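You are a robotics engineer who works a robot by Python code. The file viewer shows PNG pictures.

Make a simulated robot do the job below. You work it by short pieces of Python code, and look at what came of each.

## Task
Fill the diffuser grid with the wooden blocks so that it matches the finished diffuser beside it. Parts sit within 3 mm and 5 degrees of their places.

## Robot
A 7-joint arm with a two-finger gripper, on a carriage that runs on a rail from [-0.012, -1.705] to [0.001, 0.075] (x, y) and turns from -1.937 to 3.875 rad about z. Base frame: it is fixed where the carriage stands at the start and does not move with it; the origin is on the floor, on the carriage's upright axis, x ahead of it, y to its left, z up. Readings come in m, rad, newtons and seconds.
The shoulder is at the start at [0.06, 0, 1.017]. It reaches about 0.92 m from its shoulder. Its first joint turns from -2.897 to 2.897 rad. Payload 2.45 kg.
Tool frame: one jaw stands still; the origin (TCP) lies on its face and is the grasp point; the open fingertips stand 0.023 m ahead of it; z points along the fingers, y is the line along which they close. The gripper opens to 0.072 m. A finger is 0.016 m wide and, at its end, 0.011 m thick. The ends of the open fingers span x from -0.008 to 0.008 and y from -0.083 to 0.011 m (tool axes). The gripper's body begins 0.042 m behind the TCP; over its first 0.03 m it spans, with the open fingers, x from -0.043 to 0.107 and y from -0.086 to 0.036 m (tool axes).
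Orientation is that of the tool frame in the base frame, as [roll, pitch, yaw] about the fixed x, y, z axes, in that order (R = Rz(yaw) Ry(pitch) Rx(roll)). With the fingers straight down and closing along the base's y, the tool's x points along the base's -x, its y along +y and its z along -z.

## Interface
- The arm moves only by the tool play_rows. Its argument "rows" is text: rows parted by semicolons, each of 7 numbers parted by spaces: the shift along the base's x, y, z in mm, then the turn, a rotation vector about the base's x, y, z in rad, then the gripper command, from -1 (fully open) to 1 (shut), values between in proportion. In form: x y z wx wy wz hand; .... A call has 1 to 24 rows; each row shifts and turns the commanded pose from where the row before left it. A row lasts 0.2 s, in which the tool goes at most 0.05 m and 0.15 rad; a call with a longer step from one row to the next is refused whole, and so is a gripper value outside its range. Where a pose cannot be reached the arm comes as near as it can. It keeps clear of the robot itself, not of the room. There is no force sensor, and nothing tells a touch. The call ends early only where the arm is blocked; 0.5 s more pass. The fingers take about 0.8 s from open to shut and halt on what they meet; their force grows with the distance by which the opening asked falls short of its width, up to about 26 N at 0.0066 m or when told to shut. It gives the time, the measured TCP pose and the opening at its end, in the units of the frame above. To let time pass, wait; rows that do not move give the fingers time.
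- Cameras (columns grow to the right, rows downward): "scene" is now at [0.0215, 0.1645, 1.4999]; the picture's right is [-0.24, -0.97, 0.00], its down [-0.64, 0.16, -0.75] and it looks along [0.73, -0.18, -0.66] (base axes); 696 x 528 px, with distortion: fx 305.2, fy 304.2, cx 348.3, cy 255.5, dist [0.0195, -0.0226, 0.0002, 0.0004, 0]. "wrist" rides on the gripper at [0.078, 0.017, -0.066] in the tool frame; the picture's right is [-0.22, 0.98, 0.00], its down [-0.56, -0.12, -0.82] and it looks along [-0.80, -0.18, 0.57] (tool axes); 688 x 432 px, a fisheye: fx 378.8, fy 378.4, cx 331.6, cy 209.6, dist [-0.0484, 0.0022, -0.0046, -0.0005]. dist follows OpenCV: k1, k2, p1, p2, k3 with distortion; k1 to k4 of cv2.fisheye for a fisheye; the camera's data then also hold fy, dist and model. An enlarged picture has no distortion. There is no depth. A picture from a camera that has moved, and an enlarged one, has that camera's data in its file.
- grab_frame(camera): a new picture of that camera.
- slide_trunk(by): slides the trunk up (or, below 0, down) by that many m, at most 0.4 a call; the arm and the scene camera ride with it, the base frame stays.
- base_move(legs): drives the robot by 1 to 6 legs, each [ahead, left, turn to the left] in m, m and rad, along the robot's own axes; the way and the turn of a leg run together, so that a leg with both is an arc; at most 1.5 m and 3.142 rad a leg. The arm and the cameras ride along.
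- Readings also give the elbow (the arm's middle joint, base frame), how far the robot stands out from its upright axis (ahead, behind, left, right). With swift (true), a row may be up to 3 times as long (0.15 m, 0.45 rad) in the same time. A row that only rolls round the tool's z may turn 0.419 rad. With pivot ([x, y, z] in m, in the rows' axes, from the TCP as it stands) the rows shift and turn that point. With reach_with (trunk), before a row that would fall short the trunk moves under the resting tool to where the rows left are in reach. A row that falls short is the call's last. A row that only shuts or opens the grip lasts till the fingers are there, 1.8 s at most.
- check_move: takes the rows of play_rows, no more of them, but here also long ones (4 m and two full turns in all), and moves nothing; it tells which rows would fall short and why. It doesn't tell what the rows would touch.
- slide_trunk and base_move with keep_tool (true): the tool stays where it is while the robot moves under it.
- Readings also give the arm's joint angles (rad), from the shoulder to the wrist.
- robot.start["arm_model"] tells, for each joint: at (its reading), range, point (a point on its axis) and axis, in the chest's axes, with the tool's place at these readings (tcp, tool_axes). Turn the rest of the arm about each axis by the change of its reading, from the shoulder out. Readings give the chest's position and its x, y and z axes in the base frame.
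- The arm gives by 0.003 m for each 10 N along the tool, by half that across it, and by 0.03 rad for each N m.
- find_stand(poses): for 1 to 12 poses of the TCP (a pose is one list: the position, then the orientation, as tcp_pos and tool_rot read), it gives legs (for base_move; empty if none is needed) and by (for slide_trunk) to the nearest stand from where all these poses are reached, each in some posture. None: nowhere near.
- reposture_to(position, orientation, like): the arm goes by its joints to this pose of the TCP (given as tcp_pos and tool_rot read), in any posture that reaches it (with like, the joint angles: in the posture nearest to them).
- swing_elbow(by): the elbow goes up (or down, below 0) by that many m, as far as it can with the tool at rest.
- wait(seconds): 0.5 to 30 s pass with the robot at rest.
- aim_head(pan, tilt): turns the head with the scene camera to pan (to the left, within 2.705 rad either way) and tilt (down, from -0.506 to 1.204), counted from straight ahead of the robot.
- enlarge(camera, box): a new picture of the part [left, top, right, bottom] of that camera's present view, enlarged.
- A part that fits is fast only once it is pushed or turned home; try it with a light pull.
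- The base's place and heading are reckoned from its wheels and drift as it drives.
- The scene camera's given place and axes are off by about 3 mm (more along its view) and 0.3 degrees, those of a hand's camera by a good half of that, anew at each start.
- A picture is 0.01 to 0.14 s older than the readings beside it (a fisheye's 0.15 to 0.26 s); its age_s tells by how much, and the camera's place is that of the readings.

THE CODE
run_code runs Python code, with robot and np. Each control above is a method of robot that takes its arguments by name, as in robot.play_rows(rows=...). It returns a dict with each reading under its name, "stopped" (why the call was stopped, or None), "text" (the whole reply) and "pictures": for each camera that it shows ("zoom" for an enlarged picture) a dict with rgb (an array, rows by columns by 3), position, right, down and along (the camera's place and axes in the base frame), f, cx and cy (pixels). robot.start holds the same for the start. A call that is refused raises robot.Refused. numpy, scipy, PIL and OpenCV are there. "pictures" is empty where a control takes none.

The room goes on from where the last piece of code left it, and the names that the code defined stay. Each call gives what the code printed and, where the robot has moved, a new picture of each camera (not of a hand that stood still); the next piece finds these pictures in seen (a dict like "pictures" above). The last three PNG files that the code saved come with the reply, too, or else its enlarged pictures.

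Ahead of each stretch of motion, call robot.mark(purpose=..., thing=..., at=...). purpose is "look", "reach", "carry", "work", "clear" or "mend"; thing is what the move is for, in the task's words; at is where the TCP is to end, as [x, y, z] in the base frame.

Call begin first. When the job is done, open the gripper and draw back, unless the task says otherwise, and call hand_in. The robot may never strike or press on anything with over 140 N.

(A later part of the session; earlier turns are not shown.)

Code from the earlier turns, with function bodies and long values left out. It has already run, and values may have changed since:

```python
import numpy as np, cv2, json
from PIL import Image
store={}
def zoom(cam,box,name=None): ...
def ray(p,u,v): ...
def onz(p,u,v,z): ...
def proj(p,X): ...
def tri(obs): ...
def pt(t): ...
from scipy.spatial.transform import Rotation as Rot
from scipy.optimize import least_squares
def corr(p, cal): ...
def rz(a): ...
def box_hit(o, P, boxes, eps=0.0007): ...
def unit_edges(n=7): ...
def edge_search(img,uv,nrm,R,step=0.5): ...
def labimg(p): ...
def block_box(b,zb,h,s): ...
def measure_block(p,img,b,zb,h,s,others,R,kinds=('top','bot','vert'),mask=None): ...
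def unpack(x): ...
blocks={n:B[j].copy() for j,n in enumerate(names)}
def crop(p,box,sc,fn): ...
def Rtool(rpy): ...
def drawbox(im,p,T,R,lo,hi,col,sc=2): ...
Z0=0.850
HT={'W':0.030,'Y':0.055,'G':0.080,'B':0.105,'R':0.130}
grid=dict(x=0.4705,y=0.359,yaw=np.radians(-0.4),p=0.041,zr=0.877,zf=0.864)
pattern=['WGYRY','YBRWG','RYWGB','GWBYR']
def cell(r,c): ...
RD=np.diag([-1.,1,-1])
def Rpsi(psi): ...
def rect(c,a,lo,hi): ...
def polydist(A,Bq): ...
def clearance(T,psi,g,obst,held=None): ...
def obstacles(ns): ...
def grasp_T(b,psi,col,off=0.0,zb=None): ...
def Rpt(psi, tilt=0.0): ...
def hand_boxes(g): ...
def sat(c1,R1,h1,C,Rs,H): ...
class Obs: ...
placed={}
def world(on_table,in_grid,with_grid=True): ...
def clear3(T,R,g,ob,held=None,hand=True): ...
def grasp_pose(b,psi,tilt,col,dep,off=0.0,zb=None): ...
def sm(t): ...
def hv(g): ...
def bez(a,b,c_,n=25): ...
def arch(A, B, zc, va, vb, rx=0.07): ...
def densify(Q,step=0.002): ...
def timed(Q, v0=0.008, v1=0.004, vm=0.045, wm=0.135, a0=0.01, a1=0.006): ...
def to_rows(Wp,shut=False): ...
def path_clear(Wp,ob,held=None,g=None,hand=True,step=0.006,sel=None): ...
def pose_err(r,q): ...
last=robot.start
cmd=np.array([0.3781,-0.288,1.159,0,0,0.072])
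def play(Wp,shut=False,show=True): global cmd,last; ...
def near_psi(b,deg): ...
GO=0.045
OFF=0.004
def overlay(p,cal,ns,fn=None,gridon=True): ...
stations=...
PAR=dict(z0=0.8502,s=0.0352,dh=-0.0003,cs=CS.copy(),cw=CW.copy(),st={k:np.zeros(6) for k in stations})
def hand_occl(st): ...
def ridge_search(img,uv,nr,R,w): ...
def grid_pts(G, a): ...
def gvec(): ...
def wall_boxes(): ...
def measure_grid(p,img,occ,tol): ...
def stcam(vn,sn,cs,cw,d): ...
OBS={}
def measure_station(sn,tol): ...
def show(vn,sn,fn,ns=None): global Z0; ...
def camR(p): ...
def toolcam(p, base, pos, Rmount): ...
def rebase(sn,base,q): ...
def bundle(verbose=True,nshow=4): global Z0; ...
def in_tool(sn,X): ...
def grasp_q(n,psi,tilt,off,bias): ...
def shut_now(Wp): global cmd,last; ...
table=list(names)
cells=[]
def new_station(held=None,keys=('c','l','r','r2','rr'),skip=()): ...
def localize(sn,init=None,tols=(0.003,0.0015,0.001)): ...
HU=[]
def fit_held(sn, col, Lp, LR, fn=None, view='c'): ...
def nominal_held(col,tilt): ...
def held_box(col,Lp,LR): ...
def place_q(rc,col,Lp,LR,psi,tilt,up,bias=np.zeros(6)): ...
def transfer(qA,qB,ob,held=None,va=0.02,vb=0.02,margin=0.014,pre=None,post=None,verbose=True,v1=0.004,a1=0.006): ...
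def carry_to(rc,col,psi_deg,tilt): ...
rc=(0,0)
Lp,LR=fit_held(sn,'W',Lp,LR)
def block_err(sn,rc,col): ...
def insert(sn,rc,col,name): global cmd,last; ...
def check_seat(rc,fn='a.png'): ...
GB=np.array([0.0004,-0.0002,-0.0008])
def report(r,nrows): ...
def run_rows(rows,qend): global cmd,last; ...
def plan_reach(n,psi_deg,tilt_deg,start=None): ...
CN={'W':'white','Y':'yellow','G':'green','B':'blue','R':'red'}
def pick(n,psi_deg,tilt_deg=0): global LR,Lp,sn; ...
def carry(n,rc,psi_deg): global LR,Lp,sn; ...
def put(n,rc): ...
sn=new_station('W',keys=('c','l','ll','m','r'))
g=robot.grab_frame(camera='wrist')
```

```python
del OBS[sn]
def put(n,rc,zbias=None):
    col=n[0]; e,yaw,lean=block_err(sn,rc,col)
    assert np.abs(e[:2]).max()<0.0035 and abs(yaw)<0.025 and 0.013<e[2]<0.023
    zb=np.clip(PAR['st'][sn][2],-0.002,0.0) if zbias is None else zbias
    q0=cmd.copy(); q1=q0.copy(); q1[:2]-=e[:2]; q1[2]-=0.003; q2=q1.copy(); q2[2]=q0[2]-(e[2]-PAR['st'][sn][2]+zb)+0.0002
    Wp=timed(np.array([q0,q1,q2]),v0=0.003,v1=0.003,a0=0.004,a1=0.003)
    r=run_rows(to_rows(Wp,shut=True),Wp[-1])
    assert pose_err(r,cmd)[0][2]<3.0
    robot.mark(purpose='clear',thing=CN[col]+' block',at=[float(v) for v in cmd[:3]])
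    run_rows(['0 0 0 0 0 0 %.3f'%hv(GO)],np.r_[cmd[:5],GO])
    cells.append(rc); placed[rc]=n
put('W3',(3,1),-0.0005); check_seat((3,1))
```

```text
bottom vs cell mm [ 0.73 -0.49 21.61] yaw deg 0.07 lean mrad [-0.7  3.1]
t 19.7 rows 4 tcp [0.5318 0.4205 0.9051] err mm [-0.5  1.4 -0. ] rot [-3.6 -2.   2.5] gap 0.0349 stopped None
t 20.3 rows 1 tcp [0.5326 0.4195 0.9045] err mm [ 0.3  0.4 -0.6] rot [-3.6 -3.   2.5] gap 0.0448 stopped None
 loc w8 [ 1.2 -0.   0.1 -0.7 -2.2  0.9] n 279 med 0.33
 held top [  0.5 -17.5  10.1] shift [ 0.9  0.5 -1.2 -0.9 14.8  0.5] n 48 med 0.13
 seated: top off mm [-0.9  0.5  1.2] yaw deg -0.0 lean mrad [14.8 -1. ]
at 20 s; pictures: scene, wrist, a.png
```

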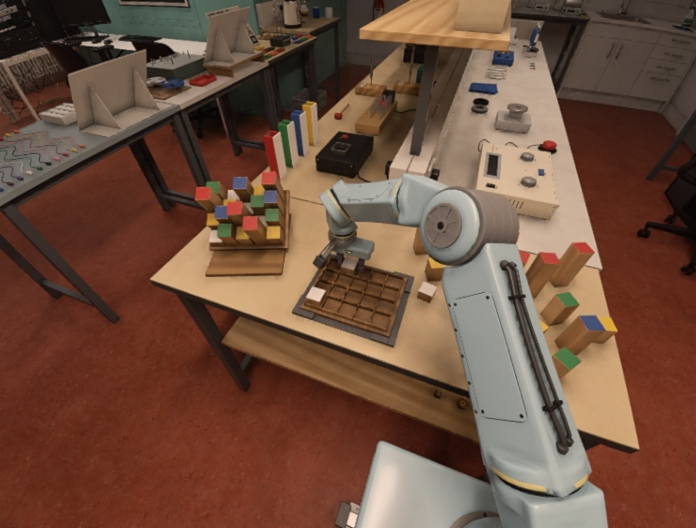

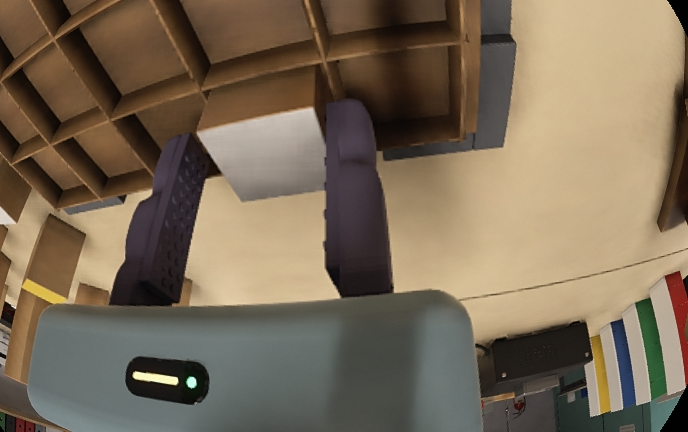

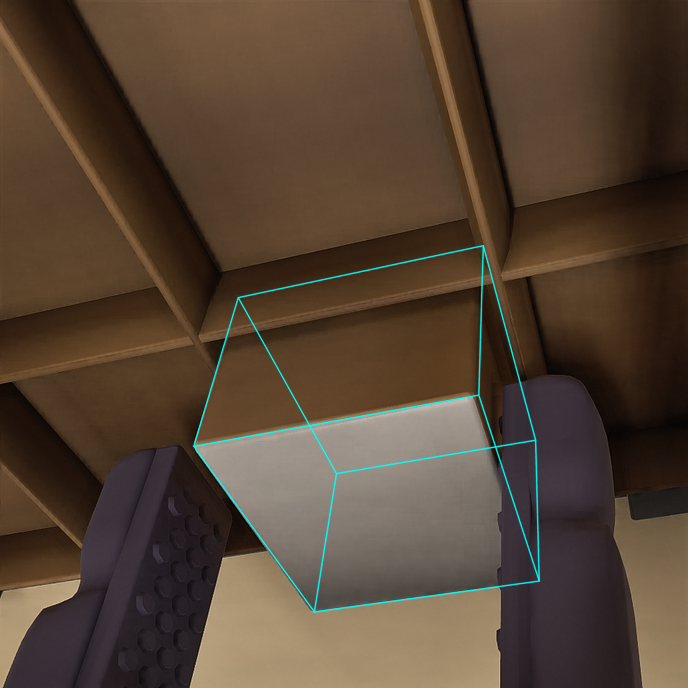

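```python
def carry_to(rc,col,psi_deg,tilt):
    psi=grid['yaw']+np.radians(psi_deg)
    qB=place_q(rc,col,Lp,LR,psi,tilt,grid['zr']-grid['zf']+0.005,np.array([0.0007,0,-0.0005,0,0,0])); qA=cmd.copy(); qA[5]=0.035
    Wp=transfer(qA,qB,world(table,cells),held_box(col,Lp,LR),va=0.012,vb=0.012,v1=0.002,a1=0.005)
    return np.vstack([Wp,Wp[-1]])
HU_all=list(HU)
def check_seat(rc,fn='a.png'):
    global HU
    prev=PAR['st'][sn].copy(); prev[2]=-0.0005
    s2=new_station(None,keys=('c','l','ll','m','r')); localize(s2,prev)
    st=stations[s2]; d=PAR['st'][s2]; R=Rot.from_rotvec(d[3:]).as_matrix()@st['R']; T=st['T']+d[:3]; col=pattern[rc[0]][rc[1]]
    Rb=rz(grid['yaw']); top=np.r_[cell(*rc),grid['zf']+HT[col]+PAR['dh']]
    HU=[h for h in HU_all if h[0]=='top']
    try: L,LRr=fit_held(s2,col,R.T@(top-T),R.T@Rb,fn=fn)
    finally: HU=HU_all
    A=R@LRr
    print(' seated: top off mm',np.round((T+R@L-top)*1000,1),'yaw deg %.1f'%np.degrees(np.arctan2(A[1,0],A[0,0])-grid['yaw']))
def cycle(n,psi_pick,tilt,rc,psi_put):
    print('==',n,rc); pick(n,psi_pick,tilt); carry(n,rc,psi_put); put(n,rc); s_=sn; check_seat(rc); OBS.pop(s_,None)
cycle('W1',-9,0,(2,2),0)
for k in ('w1',): OBS.pop(k,None)
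bundle(nshow=6)
```

```text
== W1 (2, 2)
 plan: cruise 0.948 ea 0.000 eb 0.000 rows 12 ends 3.5 4.1 mid (np.float64(0.023047598590696244), 'cell31', 0)
t 23.5 rows 13 tcp [0.5361 0.2105 0.8898] err mm [ 0.3  0.4 -0.6] rot [ 1.1 -3.2  0.8] gap 0.0348 stopped None
 loc w9 [-0.5 -0.8 -0.6  3.9 -4.3  0.5] n 121 med 0.22
 held top [ -0.9 -17.3  10.2] shift [-0.9  0.2  0.2  0.3 10.2  0.1] n 59 med 0.10
 plan: cruise 0.954 ea 0.000 eb 0.000 rows 11 ends 10.6 5.3 mid (np.float64(0.022475504422611307), 'grid', 6)
t 26.2 rows 12 tcp [0.4916 0.379  0.92  ] err mm [ 0.2  1.3 -2.1] rot [ 1.6 -0.   3.5] gap 0.0348 stopped None
 loc w10 [-0.4  0.8 -1.1  2.9 -0.7  0.7] n 350 med 0.25
 held top [ -0.3 -17.    9.1] shift [  0.6   0.2  -1.1   0.8 -18.9  -0.9] n 61 med 0.19
 bottom vs cell mm [-1.14  1.15 17.28] yaw deg 0.08 lean mrad [-9.4 -1.7]
 bottom vs cell mm [-1.14  1.15 17.28] yaw deg 0.08 lean mrad [-9.4 -1.7]
t 27.3 rows 4 tcp [0.4917 0.3765 0.9133] err mm [-0.9 -0.   8.3] rot [-10.7  -9.9   1.4] gap 0.0351 stopped None
Traceback (most recent call last):
  File "code29", line 20, in cycle
    print('==',n,rc); pick(n,psi_pick,tilt); carry(n,rc,psi_put); put(n,rc); s_=sn; check_seat(rc); OBS.pop(s_,None)
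                                                                  ~~~^^^^^^
  File "code28", line 9, in put
    r=run_rows(to_rows(Wp,shut=True),Wp[-1])
  File "code26", line 10, in run_rows
    r=robot.play_rows(rows='; '.join(rows)); last=r; cmd=np.array(qend,float); report(r,len(rows)); return r
                                                                               ~~~~~~^^^^^^^^^^^^^
  File "code26", line 6, in report
    assert r['stopped'] is None and np.abs(e[0]).max()<4.5, r['text']
           ^^^^^^^^^^^^^^^^^^^^^^^^^^^^^^^^^^^^^^^^^^^^^^^
AssertionError: time_s: 27.3
tcp_pos: [0.4917, 0.3765, 0.9133]
tool_rot: [-3.131, 0.01, 3.136]
finger_gap: 0.0351
joint angles: [-0.403, 0.824, 0.522, 1.545, -0.787, 1.065, 0.819]
elbow: [0.3464, 0.1436, 1.2696]
joints allow a turn about the tool's z of: [4.363, -4.014]
trunk travel left (down, up): [-0.5, 0.09]
robot x, y, heading: [-0.0019, -0.0027, 0.004]
stands out: [0.555, 0.228, 0.444, 1.916]
chest position: [-0.0005, -0.0003, 1.017]
chest axes: [[1.0, 0.0002, 0.0007], [-0.0002, 1.0, 0.0003], [-0.0007, -0.0003, 1.0]]
head pan, tilt: [0.351, 0.801]
at 27 s; pictures: scene, wrist, held.png
```

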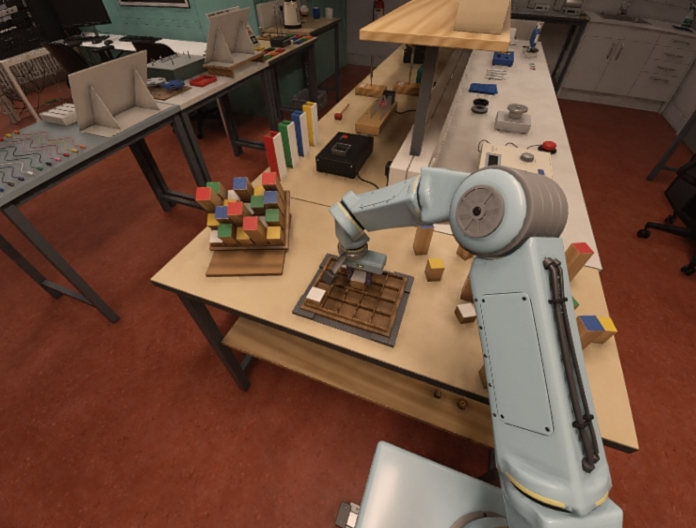

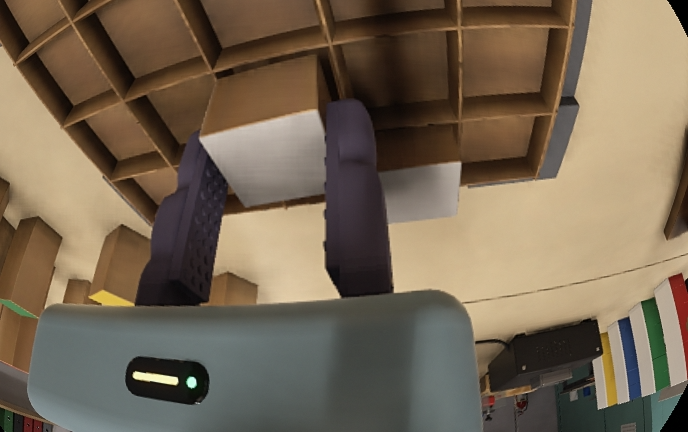

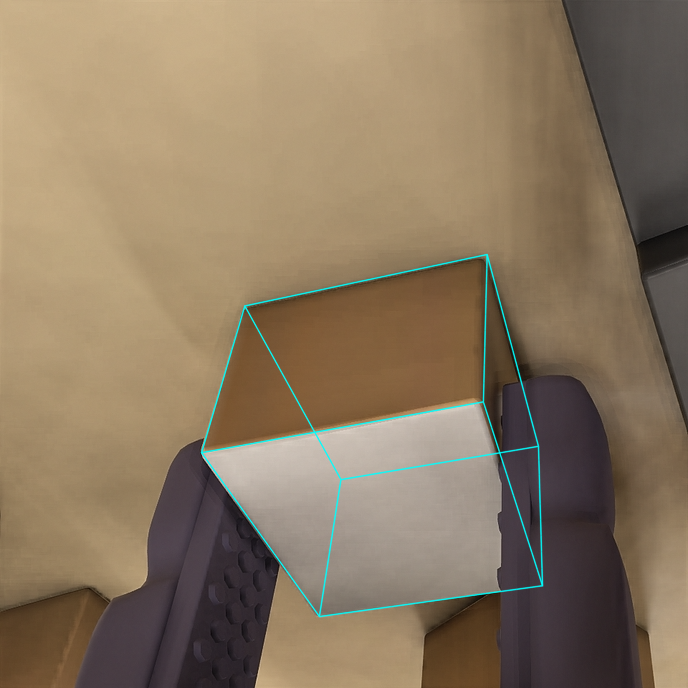

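```python
hover_sn=sn; Lp_h,LR_h=Lp.copy(),LR.copy(); print(cmd)
sn=new_station('W',keys=('c','l','ll','m','r')); localize(sn,[0,0,0.008,-0.008,-0.009,0.001])
Lp,LR=fit_held(sn,'W',Lp,LR,fn='a.png'); block_err(sn,(2,2),'W')
show(sn+'_c',sn,'b.png',[]); _=show(hover_sn+'_c',hover_sn,'c.png',[])
```

```text
[ 0.4926  0.3765  0.905  -0.0071  0.      0.035 ]
 loc w11 [ -0.6   0.4   9.9 -10.5  -5.5  -0. ] n 291 med 0.23
 held top [ -1.2 -17.6   9.9] shift [-1.  -0.5  0.7 26.3 12.5 -0.5] n 59 med 0.20
 bottom vs cell mm [ 0.6  -2.27 10.75] yaw deg 0.07 lean mrad [-1.6 37.8]
at 27 s; pictures: a.png, b.png, c.png
```

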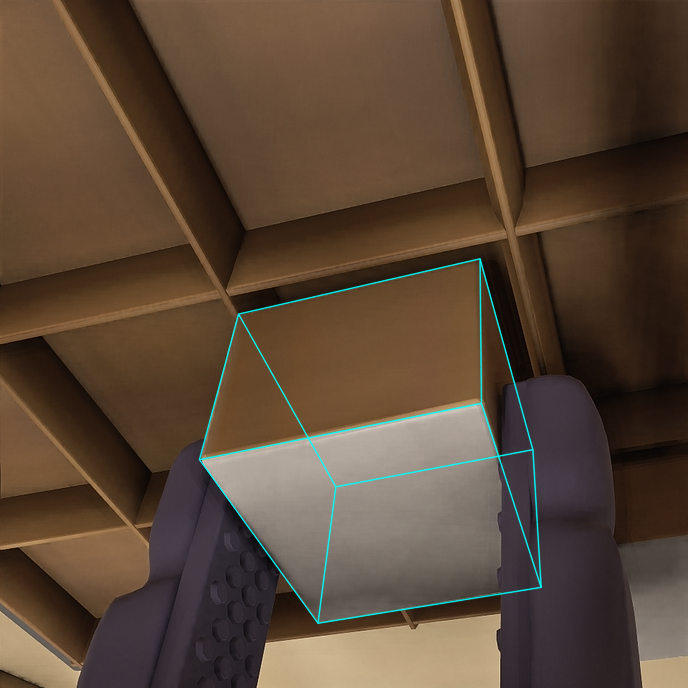

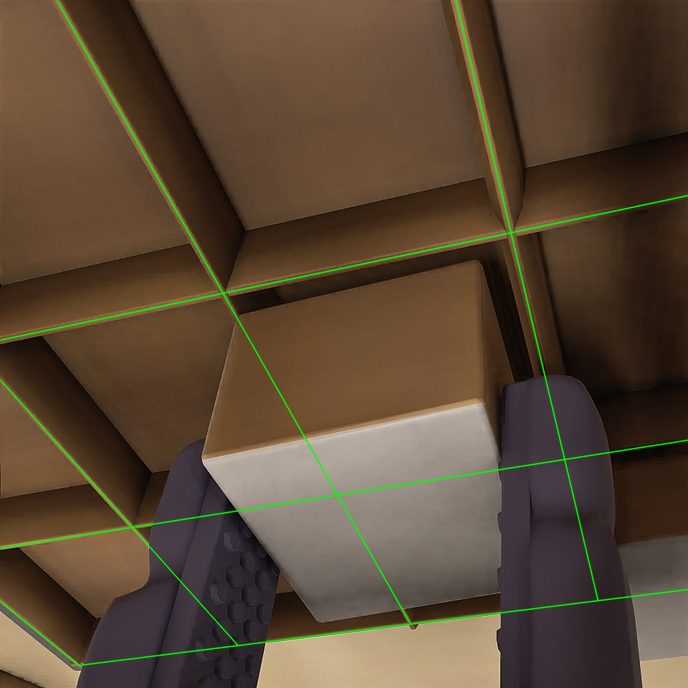

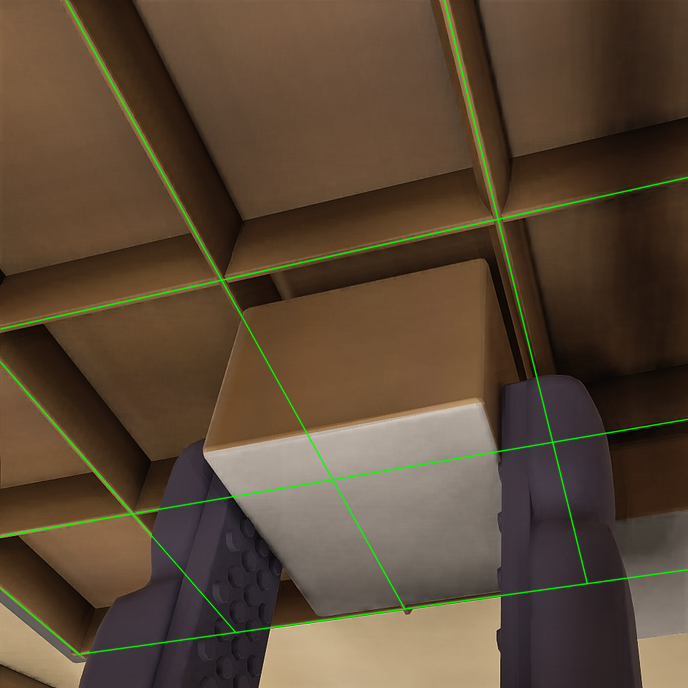

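```python
def held_cam(sn,view='c'):
    st=stations[sn]; p=corr(store[sn+'_'+view],PAR['cw']); q=dict(p); q['position']=st['R'].T@(p['position']-st['T'])
    for k in('right','down','along'): q[k]=st['R'].T@p[k]
    return q
def held_edges(sn,col,Lp,LR,s=0.035,tol=0.0012):
    q=held_cam(sn); img=labimg(store[sn+'_c']); H,W=img.shape[:2]; h=HT[col]; o=q['position']; out={}
    occ=[(np.array([0,0.007,-0.01]),np.eye(3),np.array([.0095,.0075,.035])),(np.array([0,-0.042,-0.01]),np.eye(3),np.array([.0095,.0085,.035]))]
    pts=lambda U:((U-[0,0,1])*[s,s,h])@LR.T+Lp
    lo=LR.T@(o-Lp); fv=[lo[1]>s/2+.003,lo[0]<-s/2-.003,lo[1]<-s/2-.003,lo[0]>s/2+.003]
    for kind,i,U,D in HU_all:
        if kind=='bot' and not fv[i]: continue
        if kind=='vert' and fv[i]==fv[i-1]: continue
        P=pts(U); uv=proj(q,P); t=proj(q,pts(U+0.01*D))-uv; t/=np.linalg.norm(t,axis=1)[:,None]; nr=np.stack([t[:,1],-t[:,0]],1)
        dep=(P-o)@q['along']; ok=(uv[:,0]>8)&(uv[:,0]<W-9)&(uv[:,1]>8)&(uv[:,1]<H-9)&~box_hit(o,P,occ,-0.001)
        if ok.sum()<3: continue
        e,s_=edge_search(img,uv[ok],nr[ok],tol*q['f']/dep.mean())
        out[kind+str(i)]=(round(float(np.median(e*dep[ok]/q['f']))*1000,2),round(float(np.median(s_)),1))
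    return out
for s_,n_ in(('w2','W4'),('w5','W3'),('w9','W1')):
    L=in_tool(s_,[*blocks[n_][:2],Z0+0.030]); print(s_,np.round(L*1000,2),np.round(PAR['st'][s_]*1000,1)); L[1]=-0.0176
    print('  ',held_edges(s_,'W',L,RD)); 
    s2={'w2':'w3','w5':'w6','w9':'w10'}[s_]; print('  ',held_edges(s2,'W',L,RD))
crop(store['w10_c'],(180,230,520,480),3,'a.png'); crop(store['w3_c'],(420,120,560,290),5,'b.png')
```

```text
w2 [  1.26 -18.23   7.46] [ 0.2 -0.4 -0.3 -0.8  0.7  0.9]
   {'bot0': (-0.28, 6.8), 'top1': (-0.5, 14.4), 'bot1': (-0.56, 7.1), 'vert2': (-0.22, 8.6), 'top3': (0.34, 8.9)}
   {'bot0': (-0.34, 23.5), 'top1': (-0.51, 15.0), 'bot1': (-0.19, 21.8), 'vert2': (-0.43, 14.9), 'top3': (0.22, 12.1)}
w5 [ -0.65 -19.1    9.26] [-0.3  0.5 -1.5  4.3 -3.5  0.7]
   {'bot0': (-0.17, 7.1), 'top1': (-0.18, 13.2), 'bot1': (-0.23, 6.6), 'vert2': (0.08, 8.5), 'top3': (0.15, 11.1)}
   {'bot0': (-0.24, 17.2), 'top1': (-0.18, 13.5), 'bot1': (0.23, 15.1), 'vert2': (-0.08, 16.2), 'top3': (0.15, 19.6)}
w9 [ -0.78 -17.59  10.12] [-0.5 -0.8 -0.6  3.9 -4.3  0.5]
   {'bot0': (0.03, 6.8), 'top1': (-0.05, 17.2), 'bot1': (-0.12, 7.8), 'vert2': (-0.08, 10.5), 'top3': (0.05, 9.0)}
   {'bot0': (-0.25, 14.2), 'top1': (-0.05, 16.3), 'bot1': (0.26, 16.6), 'vert2': (-0.1, 13.5), 'top3': (-0.75, 19.2)}
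at 27 s; pictures: a.png, b.png
```

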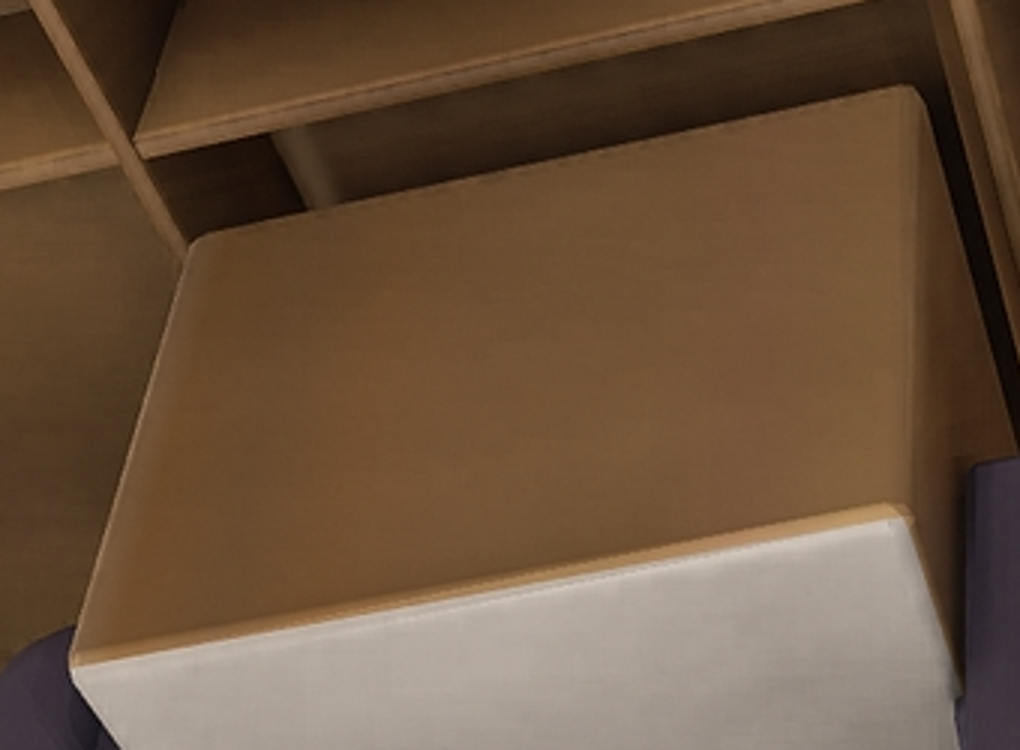

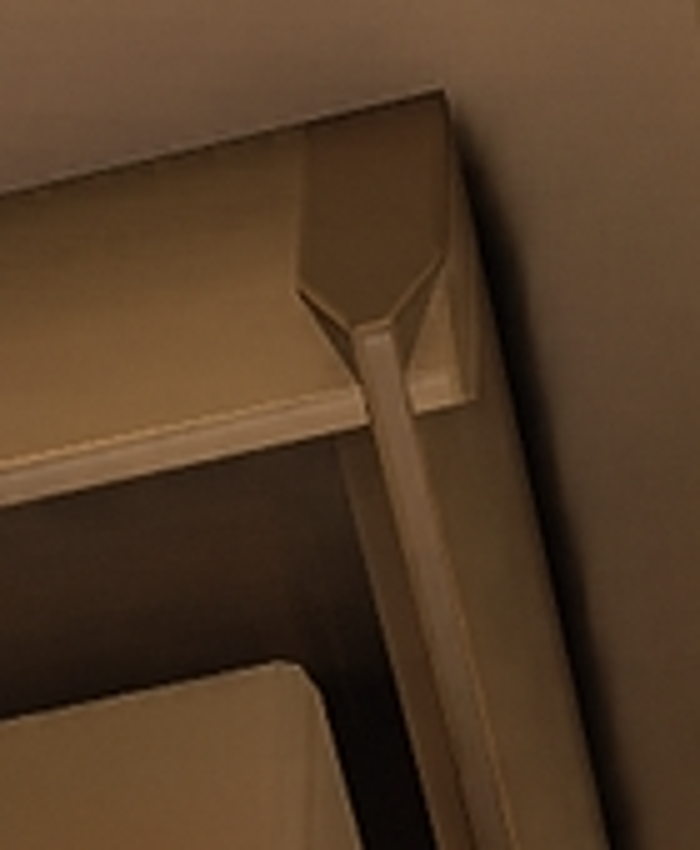

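```python
PAR['dh']=PAR['dh']
def fit_held2(sn,col,Lp,LR,fn=None,sx=0.001,sz=0.0007,sp=0.004):
    # only x, z and the pitch about the closing line are free; the side at the still jaw is known
    q=held_cam(sn); img=labimg(store[sn+'_c']); H,W=img.shape[:2]; h=HT[col]; s=0.035; o=q['position']
    occ=[(np.array([0,0.007,-0.01]),np.eye(3),np.array([.0095,.0075,.035])),(np.array([0,-0.042,-0.01]),np.eye(3),np.array([.0095,.0085,.035]))]
    def pts(d,U): return ((U-[0,0,1])*[s,s,h])@(Rot.from_rotvec([0,d[2],0]).as_matrix()@LR).T+Lp+[d[0],0,d[1]]
    d=np.zeros(3)
    for tol in(0.002,0.001,0.0006):
        groups=[]; lo=LR.T@(o-Lp); fv=[lo[1]>s/2+.003,lo[0]<-s/2-.003,lo[1]<-s/2-.003,lo[0]>s/2+.003]
        for kind,i,U,D in HU_all:
            if kind=='bot' and not fv[i]: continue
            if kind=='vert' and fv[i]==fv[i-1]: continue
            P=pts(d,U); uv=proj(q,P); t=proj(q,pts(d,U+0.01*D))-uv; t/=np.linalg.norm(t,axis=1)[:,None]; nr=np.stack([t[:,1],-t[:,0]],1)
            dep=(P-o)@q['along']; ok=(uv[:,0]>8)&(uv[:,0]<W-9)&(uv[:,1]>8)&(uv[:,1]<H-9)&~box_hit(o,P,occ,-0.001)
            if ok.sum()<3: continue
            e,s_=edge_search(img,uv[ok],nr[ok],max(3,tol*q['f']/dep.mean())); k=s_>2.0
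            if k.sum()>=3: groups.append((kind+str(i),np.c_[U[ok],uv[ok]+e[:,None]*nr[ok],nr[ok],dep[ok]/q['f']][k]))
        def f(d): return np.r_[[np.median(((proj(q,pts(d,a[:,:3]))-a[:,3:5])*a[:,5:7]).sum(1)*a[:,7])/0.00018 for _,a in groups],d/[sx,sz,sp]]
        so=least_squares(f,d,loss='soft_l1',x_scale=0.001); d=so.x
    Lp2=Lp+[d[0],0,d[1]]; LR2=Rot.from_rotvec([0,d[2],0]).as_matrix()@LR
    print(' held top',np.round(Lp2*1000,1),'shift',np.round(d*1000,1),'edges mm',{g[0]:round(float(v*0.18),2) for g,v in zip(groups,so.fun)})
    if fn:
        im=np.ascontiguousarray(store[sn+'_c']['rgb'].copy()); drawbox(im,q,Lp2,LR2,(-s/2,-s/2,-h),(s/2,s/2,0),(0,255,255),1); Image.fromarray(im).save(fn)
    return Lp2,LR2
for s_,n_ in(('w2','W4'),('w5','W3'),('w9','W1')):
    L=in_tool(s_,[*blocks[n_][:2],Z0+0.030]); L[1]=-0.0176; L,LR=fit_held2(s_,'W',L,RD)
Lp=L; OBS.pop(sn,None)
q0=cmd.copy(); q1=q0+[0,0,0.0115,0,0,0]; q2=q0+[-0.0004,0.0014,0.0155,0,0,0]
Wp=timed(np.array([q0,q1,q2]),v0=0.004,v1=0.002,a0=0.004,a1=0.003); Wp=np.vstack([Wp,Wp[-1],Wp[-1]])
robot.mark(purpose='mend',thing='white block',at=[float(v) for v in q2[:3]])
run_rows(to_rows(Wp,shut=True),Wp[-1])
sn=new_station('W',keys=('c','l','ll','m','r')); localize(sn)
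Lp,LR=fit_held2(sn,'W',Lp,LR,fn='a.png',sp=0.01); block_err(sn,(2,2),'W'); _=show(sn+'_c',sn,'b.png',[])
```

```text
held top [  1.6 -17.6   7.7] shift [ 0.4  0.3 -0.3] edges mm {'bot0': 0.25, 'top1': 0.03, 'bot1': 0.09, 'vert2': -0.04, 'top3': 0.1}
 held top [ -0.7 -17.6   9.5] shift [-0.   0.3 -0.1] edges mm {'bot0': 0.12, 'top1': 0.0, 'bot1': 0.09, 'vert2': -0.07, 'top3': 0.06}
 held top [ -0.6 -17.6  10.1] shift [ 0.1 -0.   0.4] edges mm {'bot0': -0.03, 'top1': -0.03, 'bot1': 0.04, 'vert2': -0.02, 'top3': 0.0}
t 28.4 rows 5 tcp [0.4899 0.3776 0.9205] err mm [-2.3 -0.3  0. ] rot [ 2.6 -1.   2.5] gap 0.0351 stopped None
 loc w12 [-1.3 -0.8 -0.4  3.3 -1.3  0.3] n 360 med 0.26
 held top [ -0.7 -17.6   7.7] shift [-0.  -2.4  0.3] edges mm {'bot0': -0.25, 'top1': -0.01, 'bot1': -0.28, 'vert2': 0.2, 'top3': -0.1}
 bottom vs cell mm [-1.11 -0.75 17.85] yaw deg 0.02 lean mrad [-0.6 -3.3]
at 28 s; pictures: scene, wrist, a.png, b.png
```

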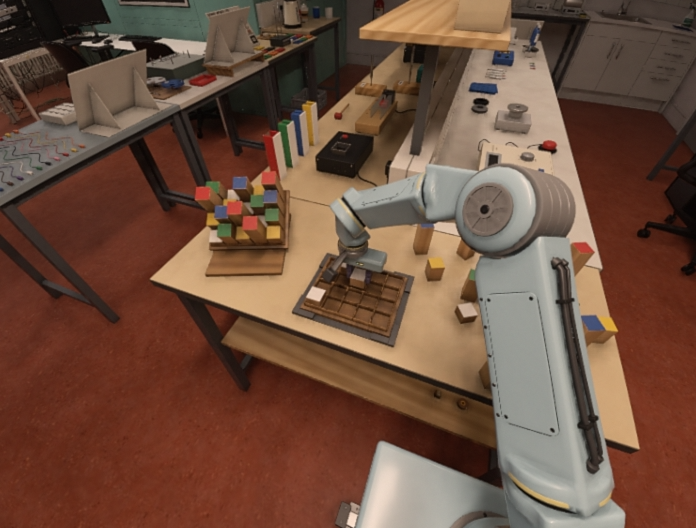

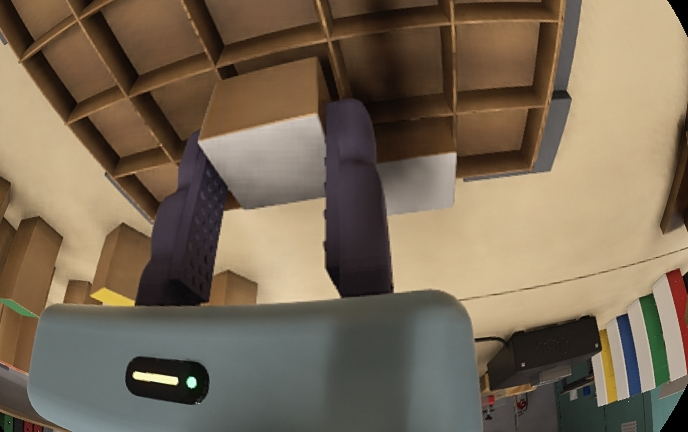

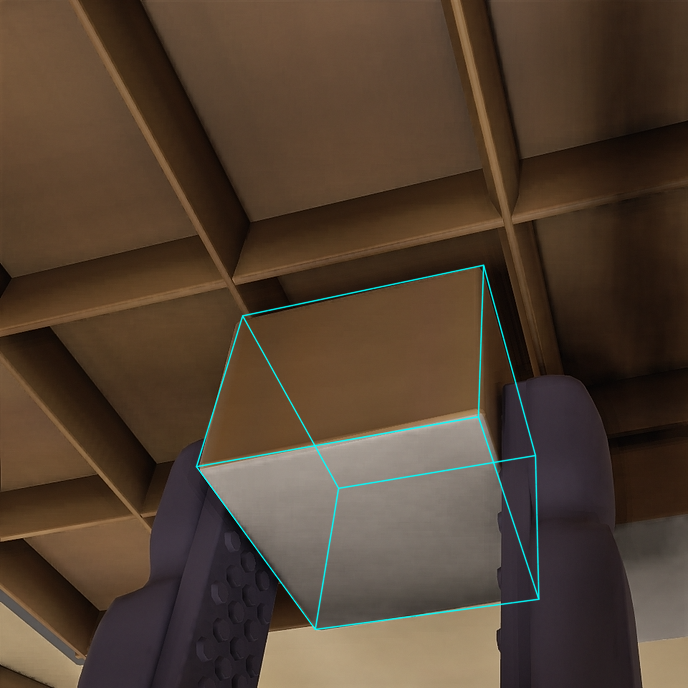

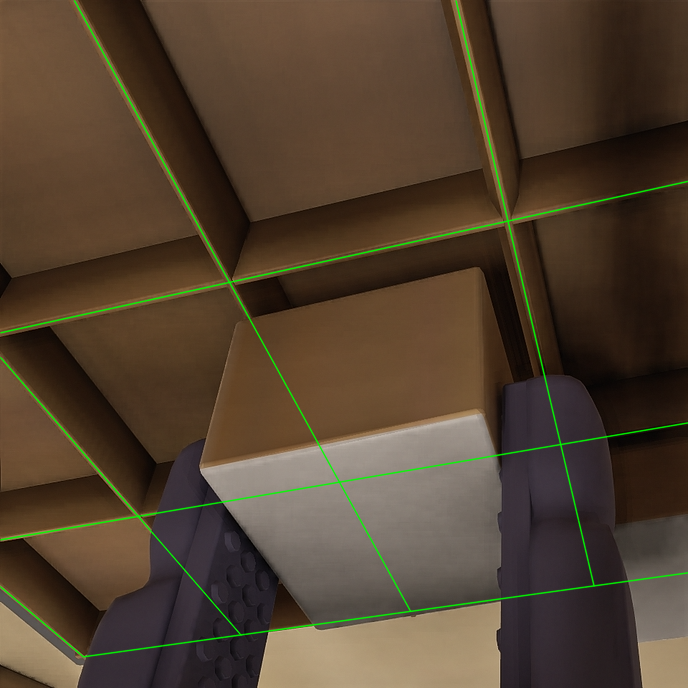

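```python
def fit_held2(sn,col,Lp,LR,fn=None,sx=0.001,sz=0.0007,sp=0.004,sr=0.0005):
    q=held_cam(sn); img=labimg(store[sn+'_c']); H,W=img.shape[:2]; h=HT[col]; s=0.035; o=q['position']
    occ=[(np.array([0,0.007,-0.01]),np.eye(3),np.array([.0095,.0075,.035])),(np.array([0,-0.042,-0.01]),np.eye(3),np.array([.0095,.0085,.035]))]
    piv=np.array([0,-0.0176,0.015])
    def pose(d):
        Rd=Rot.from_rotvec([d[3],d[2],0]).as_matrix(); return piv+Rd@(Lp-piv)+[d[0],0,d[1]],Rd@LR
    def pts(d,U):
        a,b=pose(d); return ((U-[0,0,1])*[s,s,h])@b.T+a
    d=np.zeros(4)
    for tol in(0.002,0.001,0.0006):
        groups=[]; lo=LR.T@(o-Lp); fv=[lo[1]>s/2+.003,lo[0]<-s/2-.003,lo[1]<-s/2-.003,lo[0]>s/2+.003]
        for kind,i,U,D in HU_all:
            if kind=='bot' and not fv[i]: continue
            if kind=='vert' and fv[i]==fv[i-1]: continue
            P=pts(d,U); uv=proj(q,P); t=proj(q,pts(d,U+0.01*D))-uv; t/=np.linalg.norm(t,axis=1)[:,None]; nr=np.stack([t[:,1],-t[:,0]],1)
            dep=(P-o)@q['along']; ok=(uv[:,0]>8)&(uv[:,0]<W-9)&(uv[:,1]>8)&(uv[:,1]<H-9)&~box_hit(o,P,occ,-0.001)
            if ok.sum()<3: continue
            e,s_=edge_search(img,uv[ok],nr[ok],max(3,tol*q['f']/dep.mean())); k=s_>2.0
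            a=np.c_[U[ok],uv[ok]+e[:,None]*nr[ok],nr[ok],dep[ok]/q['f']][k]
            if len(a)>=8: groups+=[(kind+str(i)+'a',a[:len(a)//2]),(kind+str(i)+'b',a[len(a)//2:])]
            elif len(a)>=3: groups.append((kind+str(i),a))
        def f(d): return np.r_[[np.median(((proj(q,pts(d,a[:,:3]))-a[:,3:5])*a[:,5:7]).sum(1)*a[:,7])/0.0002 for _,a in groups],d/[sx,sz,sp,sr]]
        so=least_squares(f,d,loss='soft_l1',x_scale=0.001); d=so.x
    Lp2,LR2=pose(d)
    print(' held top',np.round(Lp2*1000,1),'shift',np.round(d*1000,1),'edges',len(groups),'max mm %.2f'%(0.2*np.abs(so.fun[:-4]).max()))
    if fn:
        im=np.ascontiguousarray(store[sn+'_c']['rgb'].copy()); drawbox(im,q,Lp2,LR2,(-s/2,-s/2,-h),(s/2,s/2,0),(0,255,255),1); Image.fromarray(im).save(fn)
    return Lp2,LR2
Lp,LR=fit_held2(sn,'W',Lp,LR,sp=0.02,sr=0.03); e,_,_=block_err(sn,(2,2),'W')
q0=cmd.copy(); q1=q0+[-e[0],-e[1],-0.0035,0,0,0]
Wp=np.array([q0,q1,q1,q1])
robot.mark(purpose='mend',thing='white block',at=[float(v) for v in q1[:3]])
run_rows(to_rows(Wp,shut=True),Wp[-1])
sn=new_station('W',keys=('c','l','ll','m','r')); localize(sn)
Lp,LR=fit_held2(sn,'W',Lp,LR,fn='a.png',sp=0.01,sr=0.01); block_err(sn,(2,2),'W'); _=show(sn+'_c',sn,'b.png',[])
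```

```text
held top [ -0.8 -17.5   7.8] shift [-0.1  0.1 -0.9 17.8] edges 9 max mm 0.26
 bottom vs cell mm [-0.99 -1.16 17.76] yaw deg 0.02 lean mrad [-1.4 14.5]
t 29.1 rows 3 tcp [0.4921 0.3802 0.9164] err mm [-1.1  1.1 -0.6] rot [ 2.6 -1.   2.5] gap 0.0351 stopped None
 loc w13 [-0.5  0.  -1.   2.8 -0.4  0.5] n 327 med 0.26
 held top [ -0.3 -17.5   6.8] shift [  0.4  -1.  -13.8  -2.7] edges 9 max mm 0.30
 bottom vs cell mm [ 0.61  0.89 14.63] yaw deg 0.02 lean mrad [-14.4  12.4]
at 29 s; pictures: scene, wrist, a.png, b.png
```

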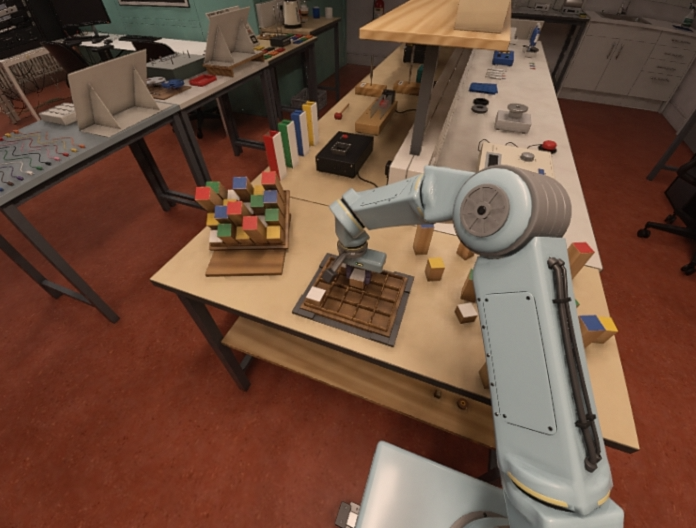

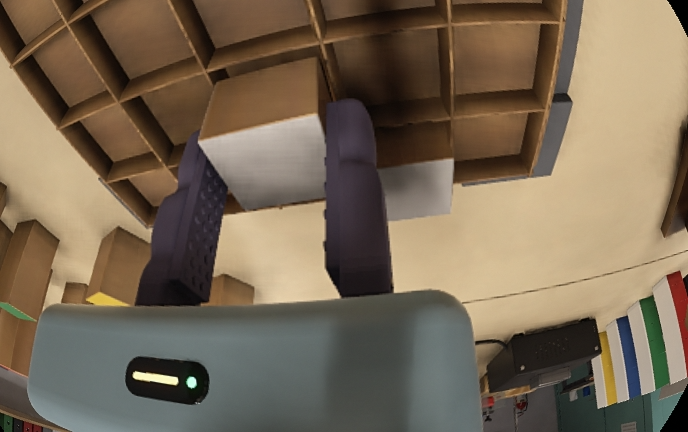

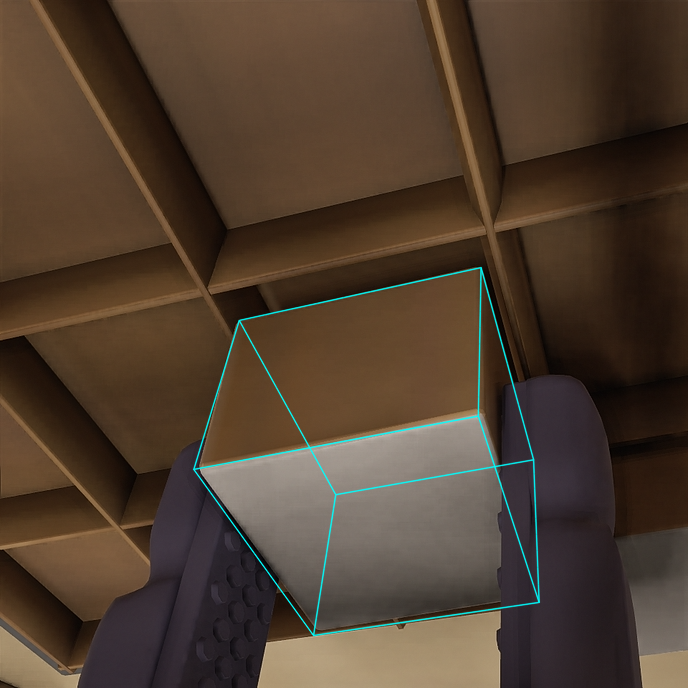

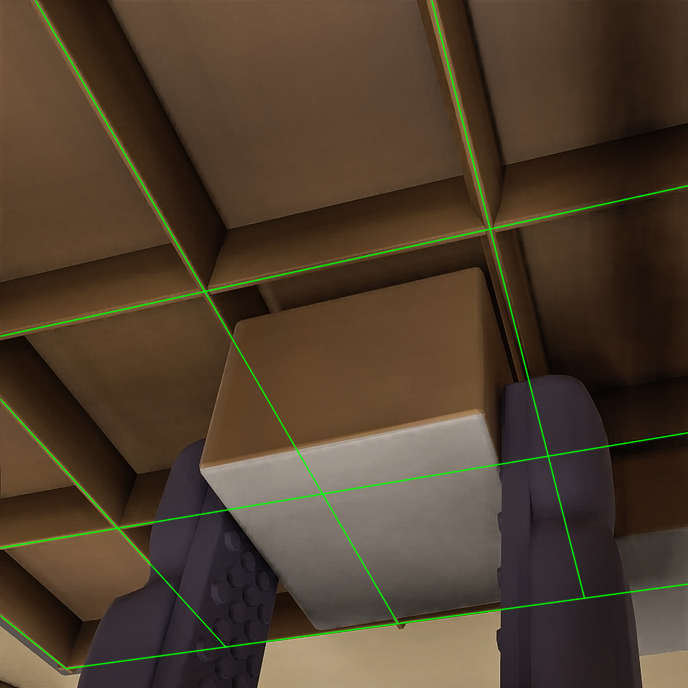

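```python
Lp,LR=fit_held2('w12','W',np.array([-0.0008,-0.0175,0.0078]),Rot.from_rotvec([0.018,0,0]).as_matrix()@RD,sp=0.005,sr=0.01)
e,_,_=block_err(sn,(2,2),'W')
q0=cmd.copy(); q1=q0+[-0.0008,-0.0007,-0.0007,0,0,0]; q2=q1.copy(); q2[2]=q0[2]-e[2]+0.0004
Wp=np.array([q0,q1,q1+[0,0,-0.002,0,0,0],q1+[0,0,-0.005,0,0,0],(q1+[0,0,-0.005,0,0,0]+q2)/2,q2])
robot.mark(purpose='mend',thing='white block',at=[float(v) for v in q2[:3]])
r=run_rows(to_rows(Wp,shut=True),Wp[-1])
def release(n,rc):
    robot.mark(purpose='clear',thing=CN[n[0]]+' block',at=[float(v) for v in cmd[:3]])
    run_rows(['0 0 0 0 0 0 %.3f'%hv(GO)],np.r_[cmd[:5],GO]); cells.append(rc); placed[rc]=n
assert pose_err(r,cmd)[0][2]<2.5
release('W1',(2,2)); check_seat((2,2))
```

```text
held top [ -0.8 -17.5   7.9] shift [-0.   0.1 -0.2  0.5] edges 9 max mm 0.25
 bottom vs cell mm [ 0.77  0.79 13.57] yaw deg 0.03 lean mrad [-0.4 15.7]
t 30.5 rows 5 tcp [0.4922 0.3788 0.9035] err mm [-0.2  0.4 -0.3] rot [ 0.6 -1.   2.5] gap 0.0351 stopped None
t 31.0 rows 1 tcp [0.4921 0.3788 0.9035] err mm [-0.3  0.4 -0.3] rot [ 0.6 -1.   2.5] gap 0.0448 stopped None
 loc w14 [-0.4 -0.3 -0.4  2.6 -1.1  1.3] n 264 med 0.28
 held top [ -1.2 -17.7   9.2] shift [-0.5  0.  -0.2 -0.1  0.   0.2] n 26 med 0.03
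 seated: top off mm [ 0.5 -0.   0.2] yaw deg -0.0
at 31 s; pictures: scene, wrist, a.png
```

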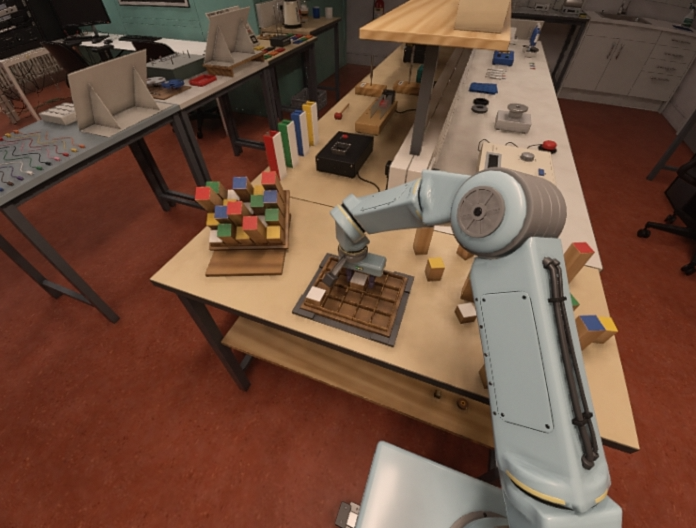

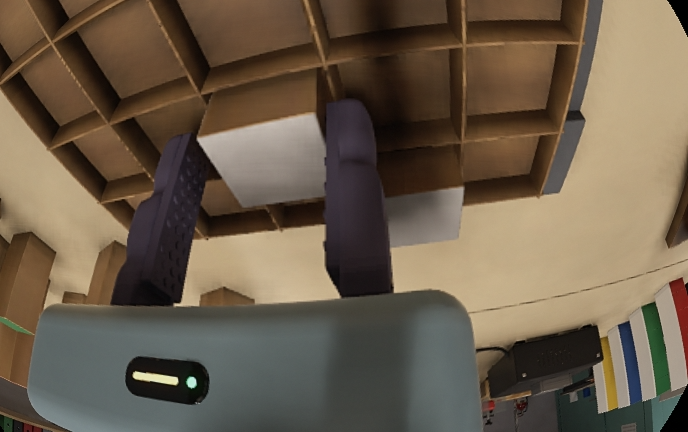

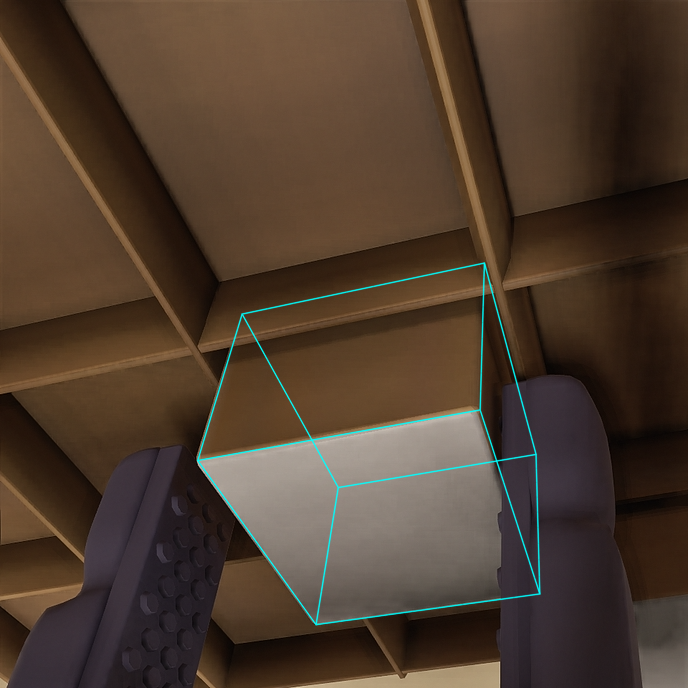

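```python
for k in list(OBS):
    if k in('w1','w6','w7','w10','w11'): OBS.pop(k)
bundle(nshow=10)
HB=np.array([0.0001,0,-0.0006,0,0,0]); GB=np.array([-0.0001,0,-0.0007]); LOG=[]
def pick(n,psi_deg,tilt_deg=0):
    global Lp,LR,sn
    Wp=plan_reach(n,psi_deg,tilt_deg); rows=to_rows(Wp)
    ck=robot.check_move(rows='; '.join(rows))['text']; assert 'every row is in reach' in ck,ck
    robot.mark(purpose='reach',thing=CN[n[0]]+' block',at=[float(v) for v in Wp[-1,:3]])
    r=run_rows(rows+['0 0 0 0 0 0 1'],Wp[-1])
    assert 0.031<r['finger_gap']<0.0365,r['finger_gap']
    table.remove(n)
    sn=new_station(n[0],keys=('c','l','r','r2'))
    L,LRn=nominal_held(n[0],np.radians(tilt_deg)); good=False
    if len(table)>0:
        try:
            localize(sn,np.r_[GB,0,0,0]); good=sum(len(a)+len(g) for _,a,g in OBS[sn])>80
        except Exception as ex: print('no loc',ex)
    if good: L=in_tool(sn,[*blocks[n][:2],Z0+HT[n[0]]]); LRn=(Rot.from_rotvec(PAR['st'][sn][3:]).as_matrix()@stations[sn]['R']).T@rz(cmd[3])
    else: OBS.pop(sn,None)
    L[1]=-0.0176
    a=np.arctan2(LRn[0,2],-LRn[2,2]); LRn=Rot.from_rotvec([0,-a,0]).as_matrix()@RD   # keep only the pitch
    Lp,LR=fit_held2(sn,n[0],L,LRn,fn='held.png',sx=0.0006 if good else 0.001,sz=0.0005 if good else 0.001,sp=0.002 if good else 0.004,sr=0.002)
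def carry_to(rc,col,psi_deg,tilt):
    psi=grid['yaw']+np.radians(psi_deg)
    qB=place_q(rc,col,Lp,LR,psi,tilt,grid['zr']-grid['zf']+0.0035,HB); qA=cmd.copy(); qA[5]=0.035
    Wp=transfer(qA,qB,world(table,cells),held_box(col,Lp,LR),va=0.012,vb=0.014,v1=0.0015,a1=0.0045)
    return np.vstack([Wp,Wp[-1],Wp[-1]])
def hover_look(col,rc):
    global sn
    sn=new_station(col,keys=('c','l','ll','m','r')); localize(sn,HB)
    print('  in-hand check',held_edges(sn,col,Lp,LR)); return block_err(sn,rc,col)
def carry(n,rc,psi_deg):
    col=n[0]; assert pattern[rc[0]][rc[1]]==col and rc not in cells
    Wp=carry_to(rc,col,psi_deg,cmd[4]); rows=to_rows(Wp,shut=True)
    ck=robot.check_move(rows='; '.join(rows))['text']; assert 'every row is in reach' in ck,ck
    robot.mark(purpose='carry',thing=CN[col]+' block',at=[float(v) for v in place_q(rc,col,Lp,LR,Wp[-1,3],cmd[4],0)[:3]])
    r=run_rows(rows,Wp[-1]); assert 0.031<r['finger_gap']<0.0365
    return hover_look(col,rc)
print(nominal_held('W',np.radians(15)))
LRn=nominal_held('W',np.radians(15))[1]; a=np.arctan2(LRn[0,2],-LRn[2,2]); print(Rot.from_rotvec([0,-a,0]).as_matrix()@RD)
Wp=plan_reach('W2',-59,15); print(np.round(Wp,3))
```

```text
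[('w0', 2371, 0.36), ('w2', 364, 0.18), ('w3', 440, 0.23), ('w4', 262, 0.3), ('w5', 211, 0.26), ('w8', 273, 0.23), ('w9', 115, 0.25), ('w12', 354, 0.21), ('w13', 321, 0.19), ('w14', 258, 0.24)]
z0 s dh [ 0.8506  0.0354 -0.0006] grid [ 0.4719  0.3609 -0.0063  0.041   0.8771  0.8653  0.0039]
cs [-1.1 -0.8  7.1 -1.6 -2.2 -3.4] cw [-0.1  0.1  0.   1.4  2.8  2.6]
  st w0 [ 0.6  0.5 -0.3  0.5 -0.8  0.4]
  st w2 [ 0.  -0.3  0.6 -1.6  1.9  1.1]
  st w3 [ 0.4 -0.2 -0.3  1.9  3.6 -0.6]
  st w4 [ 1.2  0.3 -1.  -0.   2.6 -1.9]
  st w5 [-0.4  0.5 -0.5  2.7 -1.9  1.2]
  st w8 [ 1.1  0.1  0.8 -2.7 -1.7  0.5]
  st w9 [-0.5 -0.6  0.2  1.4 -1.2 -0.4]
  st w12 [-1.3 -0.7  0.4  1.2 -0.3 -0.2]
  st w13 [-0.6  0.2 -0.2  0.9  0.1  0.1]
  st w14 [-0.5 -0.1  0.4  0.7 -0.5  0.9]
(array([-0.0012, -0.0175,  0.012 ]), array([[-0.9659,  0.    , -0.2588],
       [ 0.    ,  1.    ,  0.    ],
       [ 0.2588,  0.    , -0.9659]]))
[[-0.9659  0.     -0.2588]
 [ 0.      1.      0.    ]
 [ 0.2588  0.     -0.9659]]
 plan: cruise 0.947 ea 0.000 eb 0.000 rows 15 ends 3.1 4.1 mid (np.float64(0.021053653661122565), 'cell22', 0)
[[ 0.492  0.378  0.904 -0.007  0.     0.045]
 [ 0.492  0.381  0.916 -0.007  0.     0.045]
 [ 0.493  0.375  0.936 -0.021  0.004  0.045]
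 [ 0.496  0.344  0.944 -0.105  0.025  0.045]
 [ 0.499  0.31   0.946 -0.227  0.056  0.045]
 [ 0.502  0.28   0.947 -0.358  0.09   0.045]
 [ 0.505  0.252  0.947 -0.488  0.123  0.045]
 [ 0.508  0.224  0.947 -0.616  0.156  0.045]
 [ 0.51   0.198  0.947 -0.733  0.186  0.045]
 [ 0.513  0.173  0.946 -0.836  0.212  0.045]
 [ 0.515  0.149  0.943 -0.924  0.234  0.045]
 [ 0.517  0.125  0.936 -0.993  0.252  0.045]
 [ 0.519  0.11   0.923 -1.027  0.261  0.045]
 [ 0.519  0.108  0.908 -1.031  0.262  0.045]
 [ 0.519  0.108  0.898 -1.031  0.262  0.045]
 [ 0.516  0.107  0.893 -1.031  0.262  0.045]]
at 31 s; pictures: none, as the robot has not moved
```

```python
HB=np.array([0.0,0,0.0,0,0,0]); GB=np.array([-0.0002,0,0.0])
pick('W2',-59,15); e=carry('W2',(1,3),0); _=show(sn+'_c',sn,'b.png',[])
```

```text
plan: cruise 0.947 ea 0.000 eb 0.000 rows 15 ends 3.1 4.2 mid (np.float64(0.021065636697851164), 'cell22', 0)
t 35.1 rows 16 tcp [0.5158 0.1063 0.892 ] err mm [-0.6 -0.2  0.1] rot [-0.2 -1.9  1.1] gap 0.0349 stopped None
 loc w15 [-0.9  0.2  0.9 -1.9 -2.1  2.8] n 171 med 0.18
 held top [ -1.2 -17.6  13.5] shift [ 0.2  0.5 -0.4 -0.9] edges 10 max mm 0.41
 plan: cruise 0.957 ea 0.000 eb 0.000 rows 16 ends 9.2 3.4 mid (np.float64(0.02787529693078821), 'G1', 0)
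t 38.8 rows 18 tcp [0.4455 0.3402 0.923 ] err mm [-1.2  2.6 -0.3] rot [-0.6  1.8 -0.5] gap 0.0349 stopped None
 loc w16 [-1.5  0.2  0.8 -1.1  0.5 -0.7] n 320 med 0.20
  in-hand check {'bot0': (-0.47, 15.3), 'top1': (-0.07, 13.3), 'bot1': (0.37, 14.5), 'vert2': (0.0, 6.7), 'top3': (-0.14, 38.7)}
 bottom vs cell mm [-1.53  0.17 16.18] yaw deg -0.03 lean mrad [2.8 0.3]
at 39 s; pictures: scene, wrist, held.png, b.png
```

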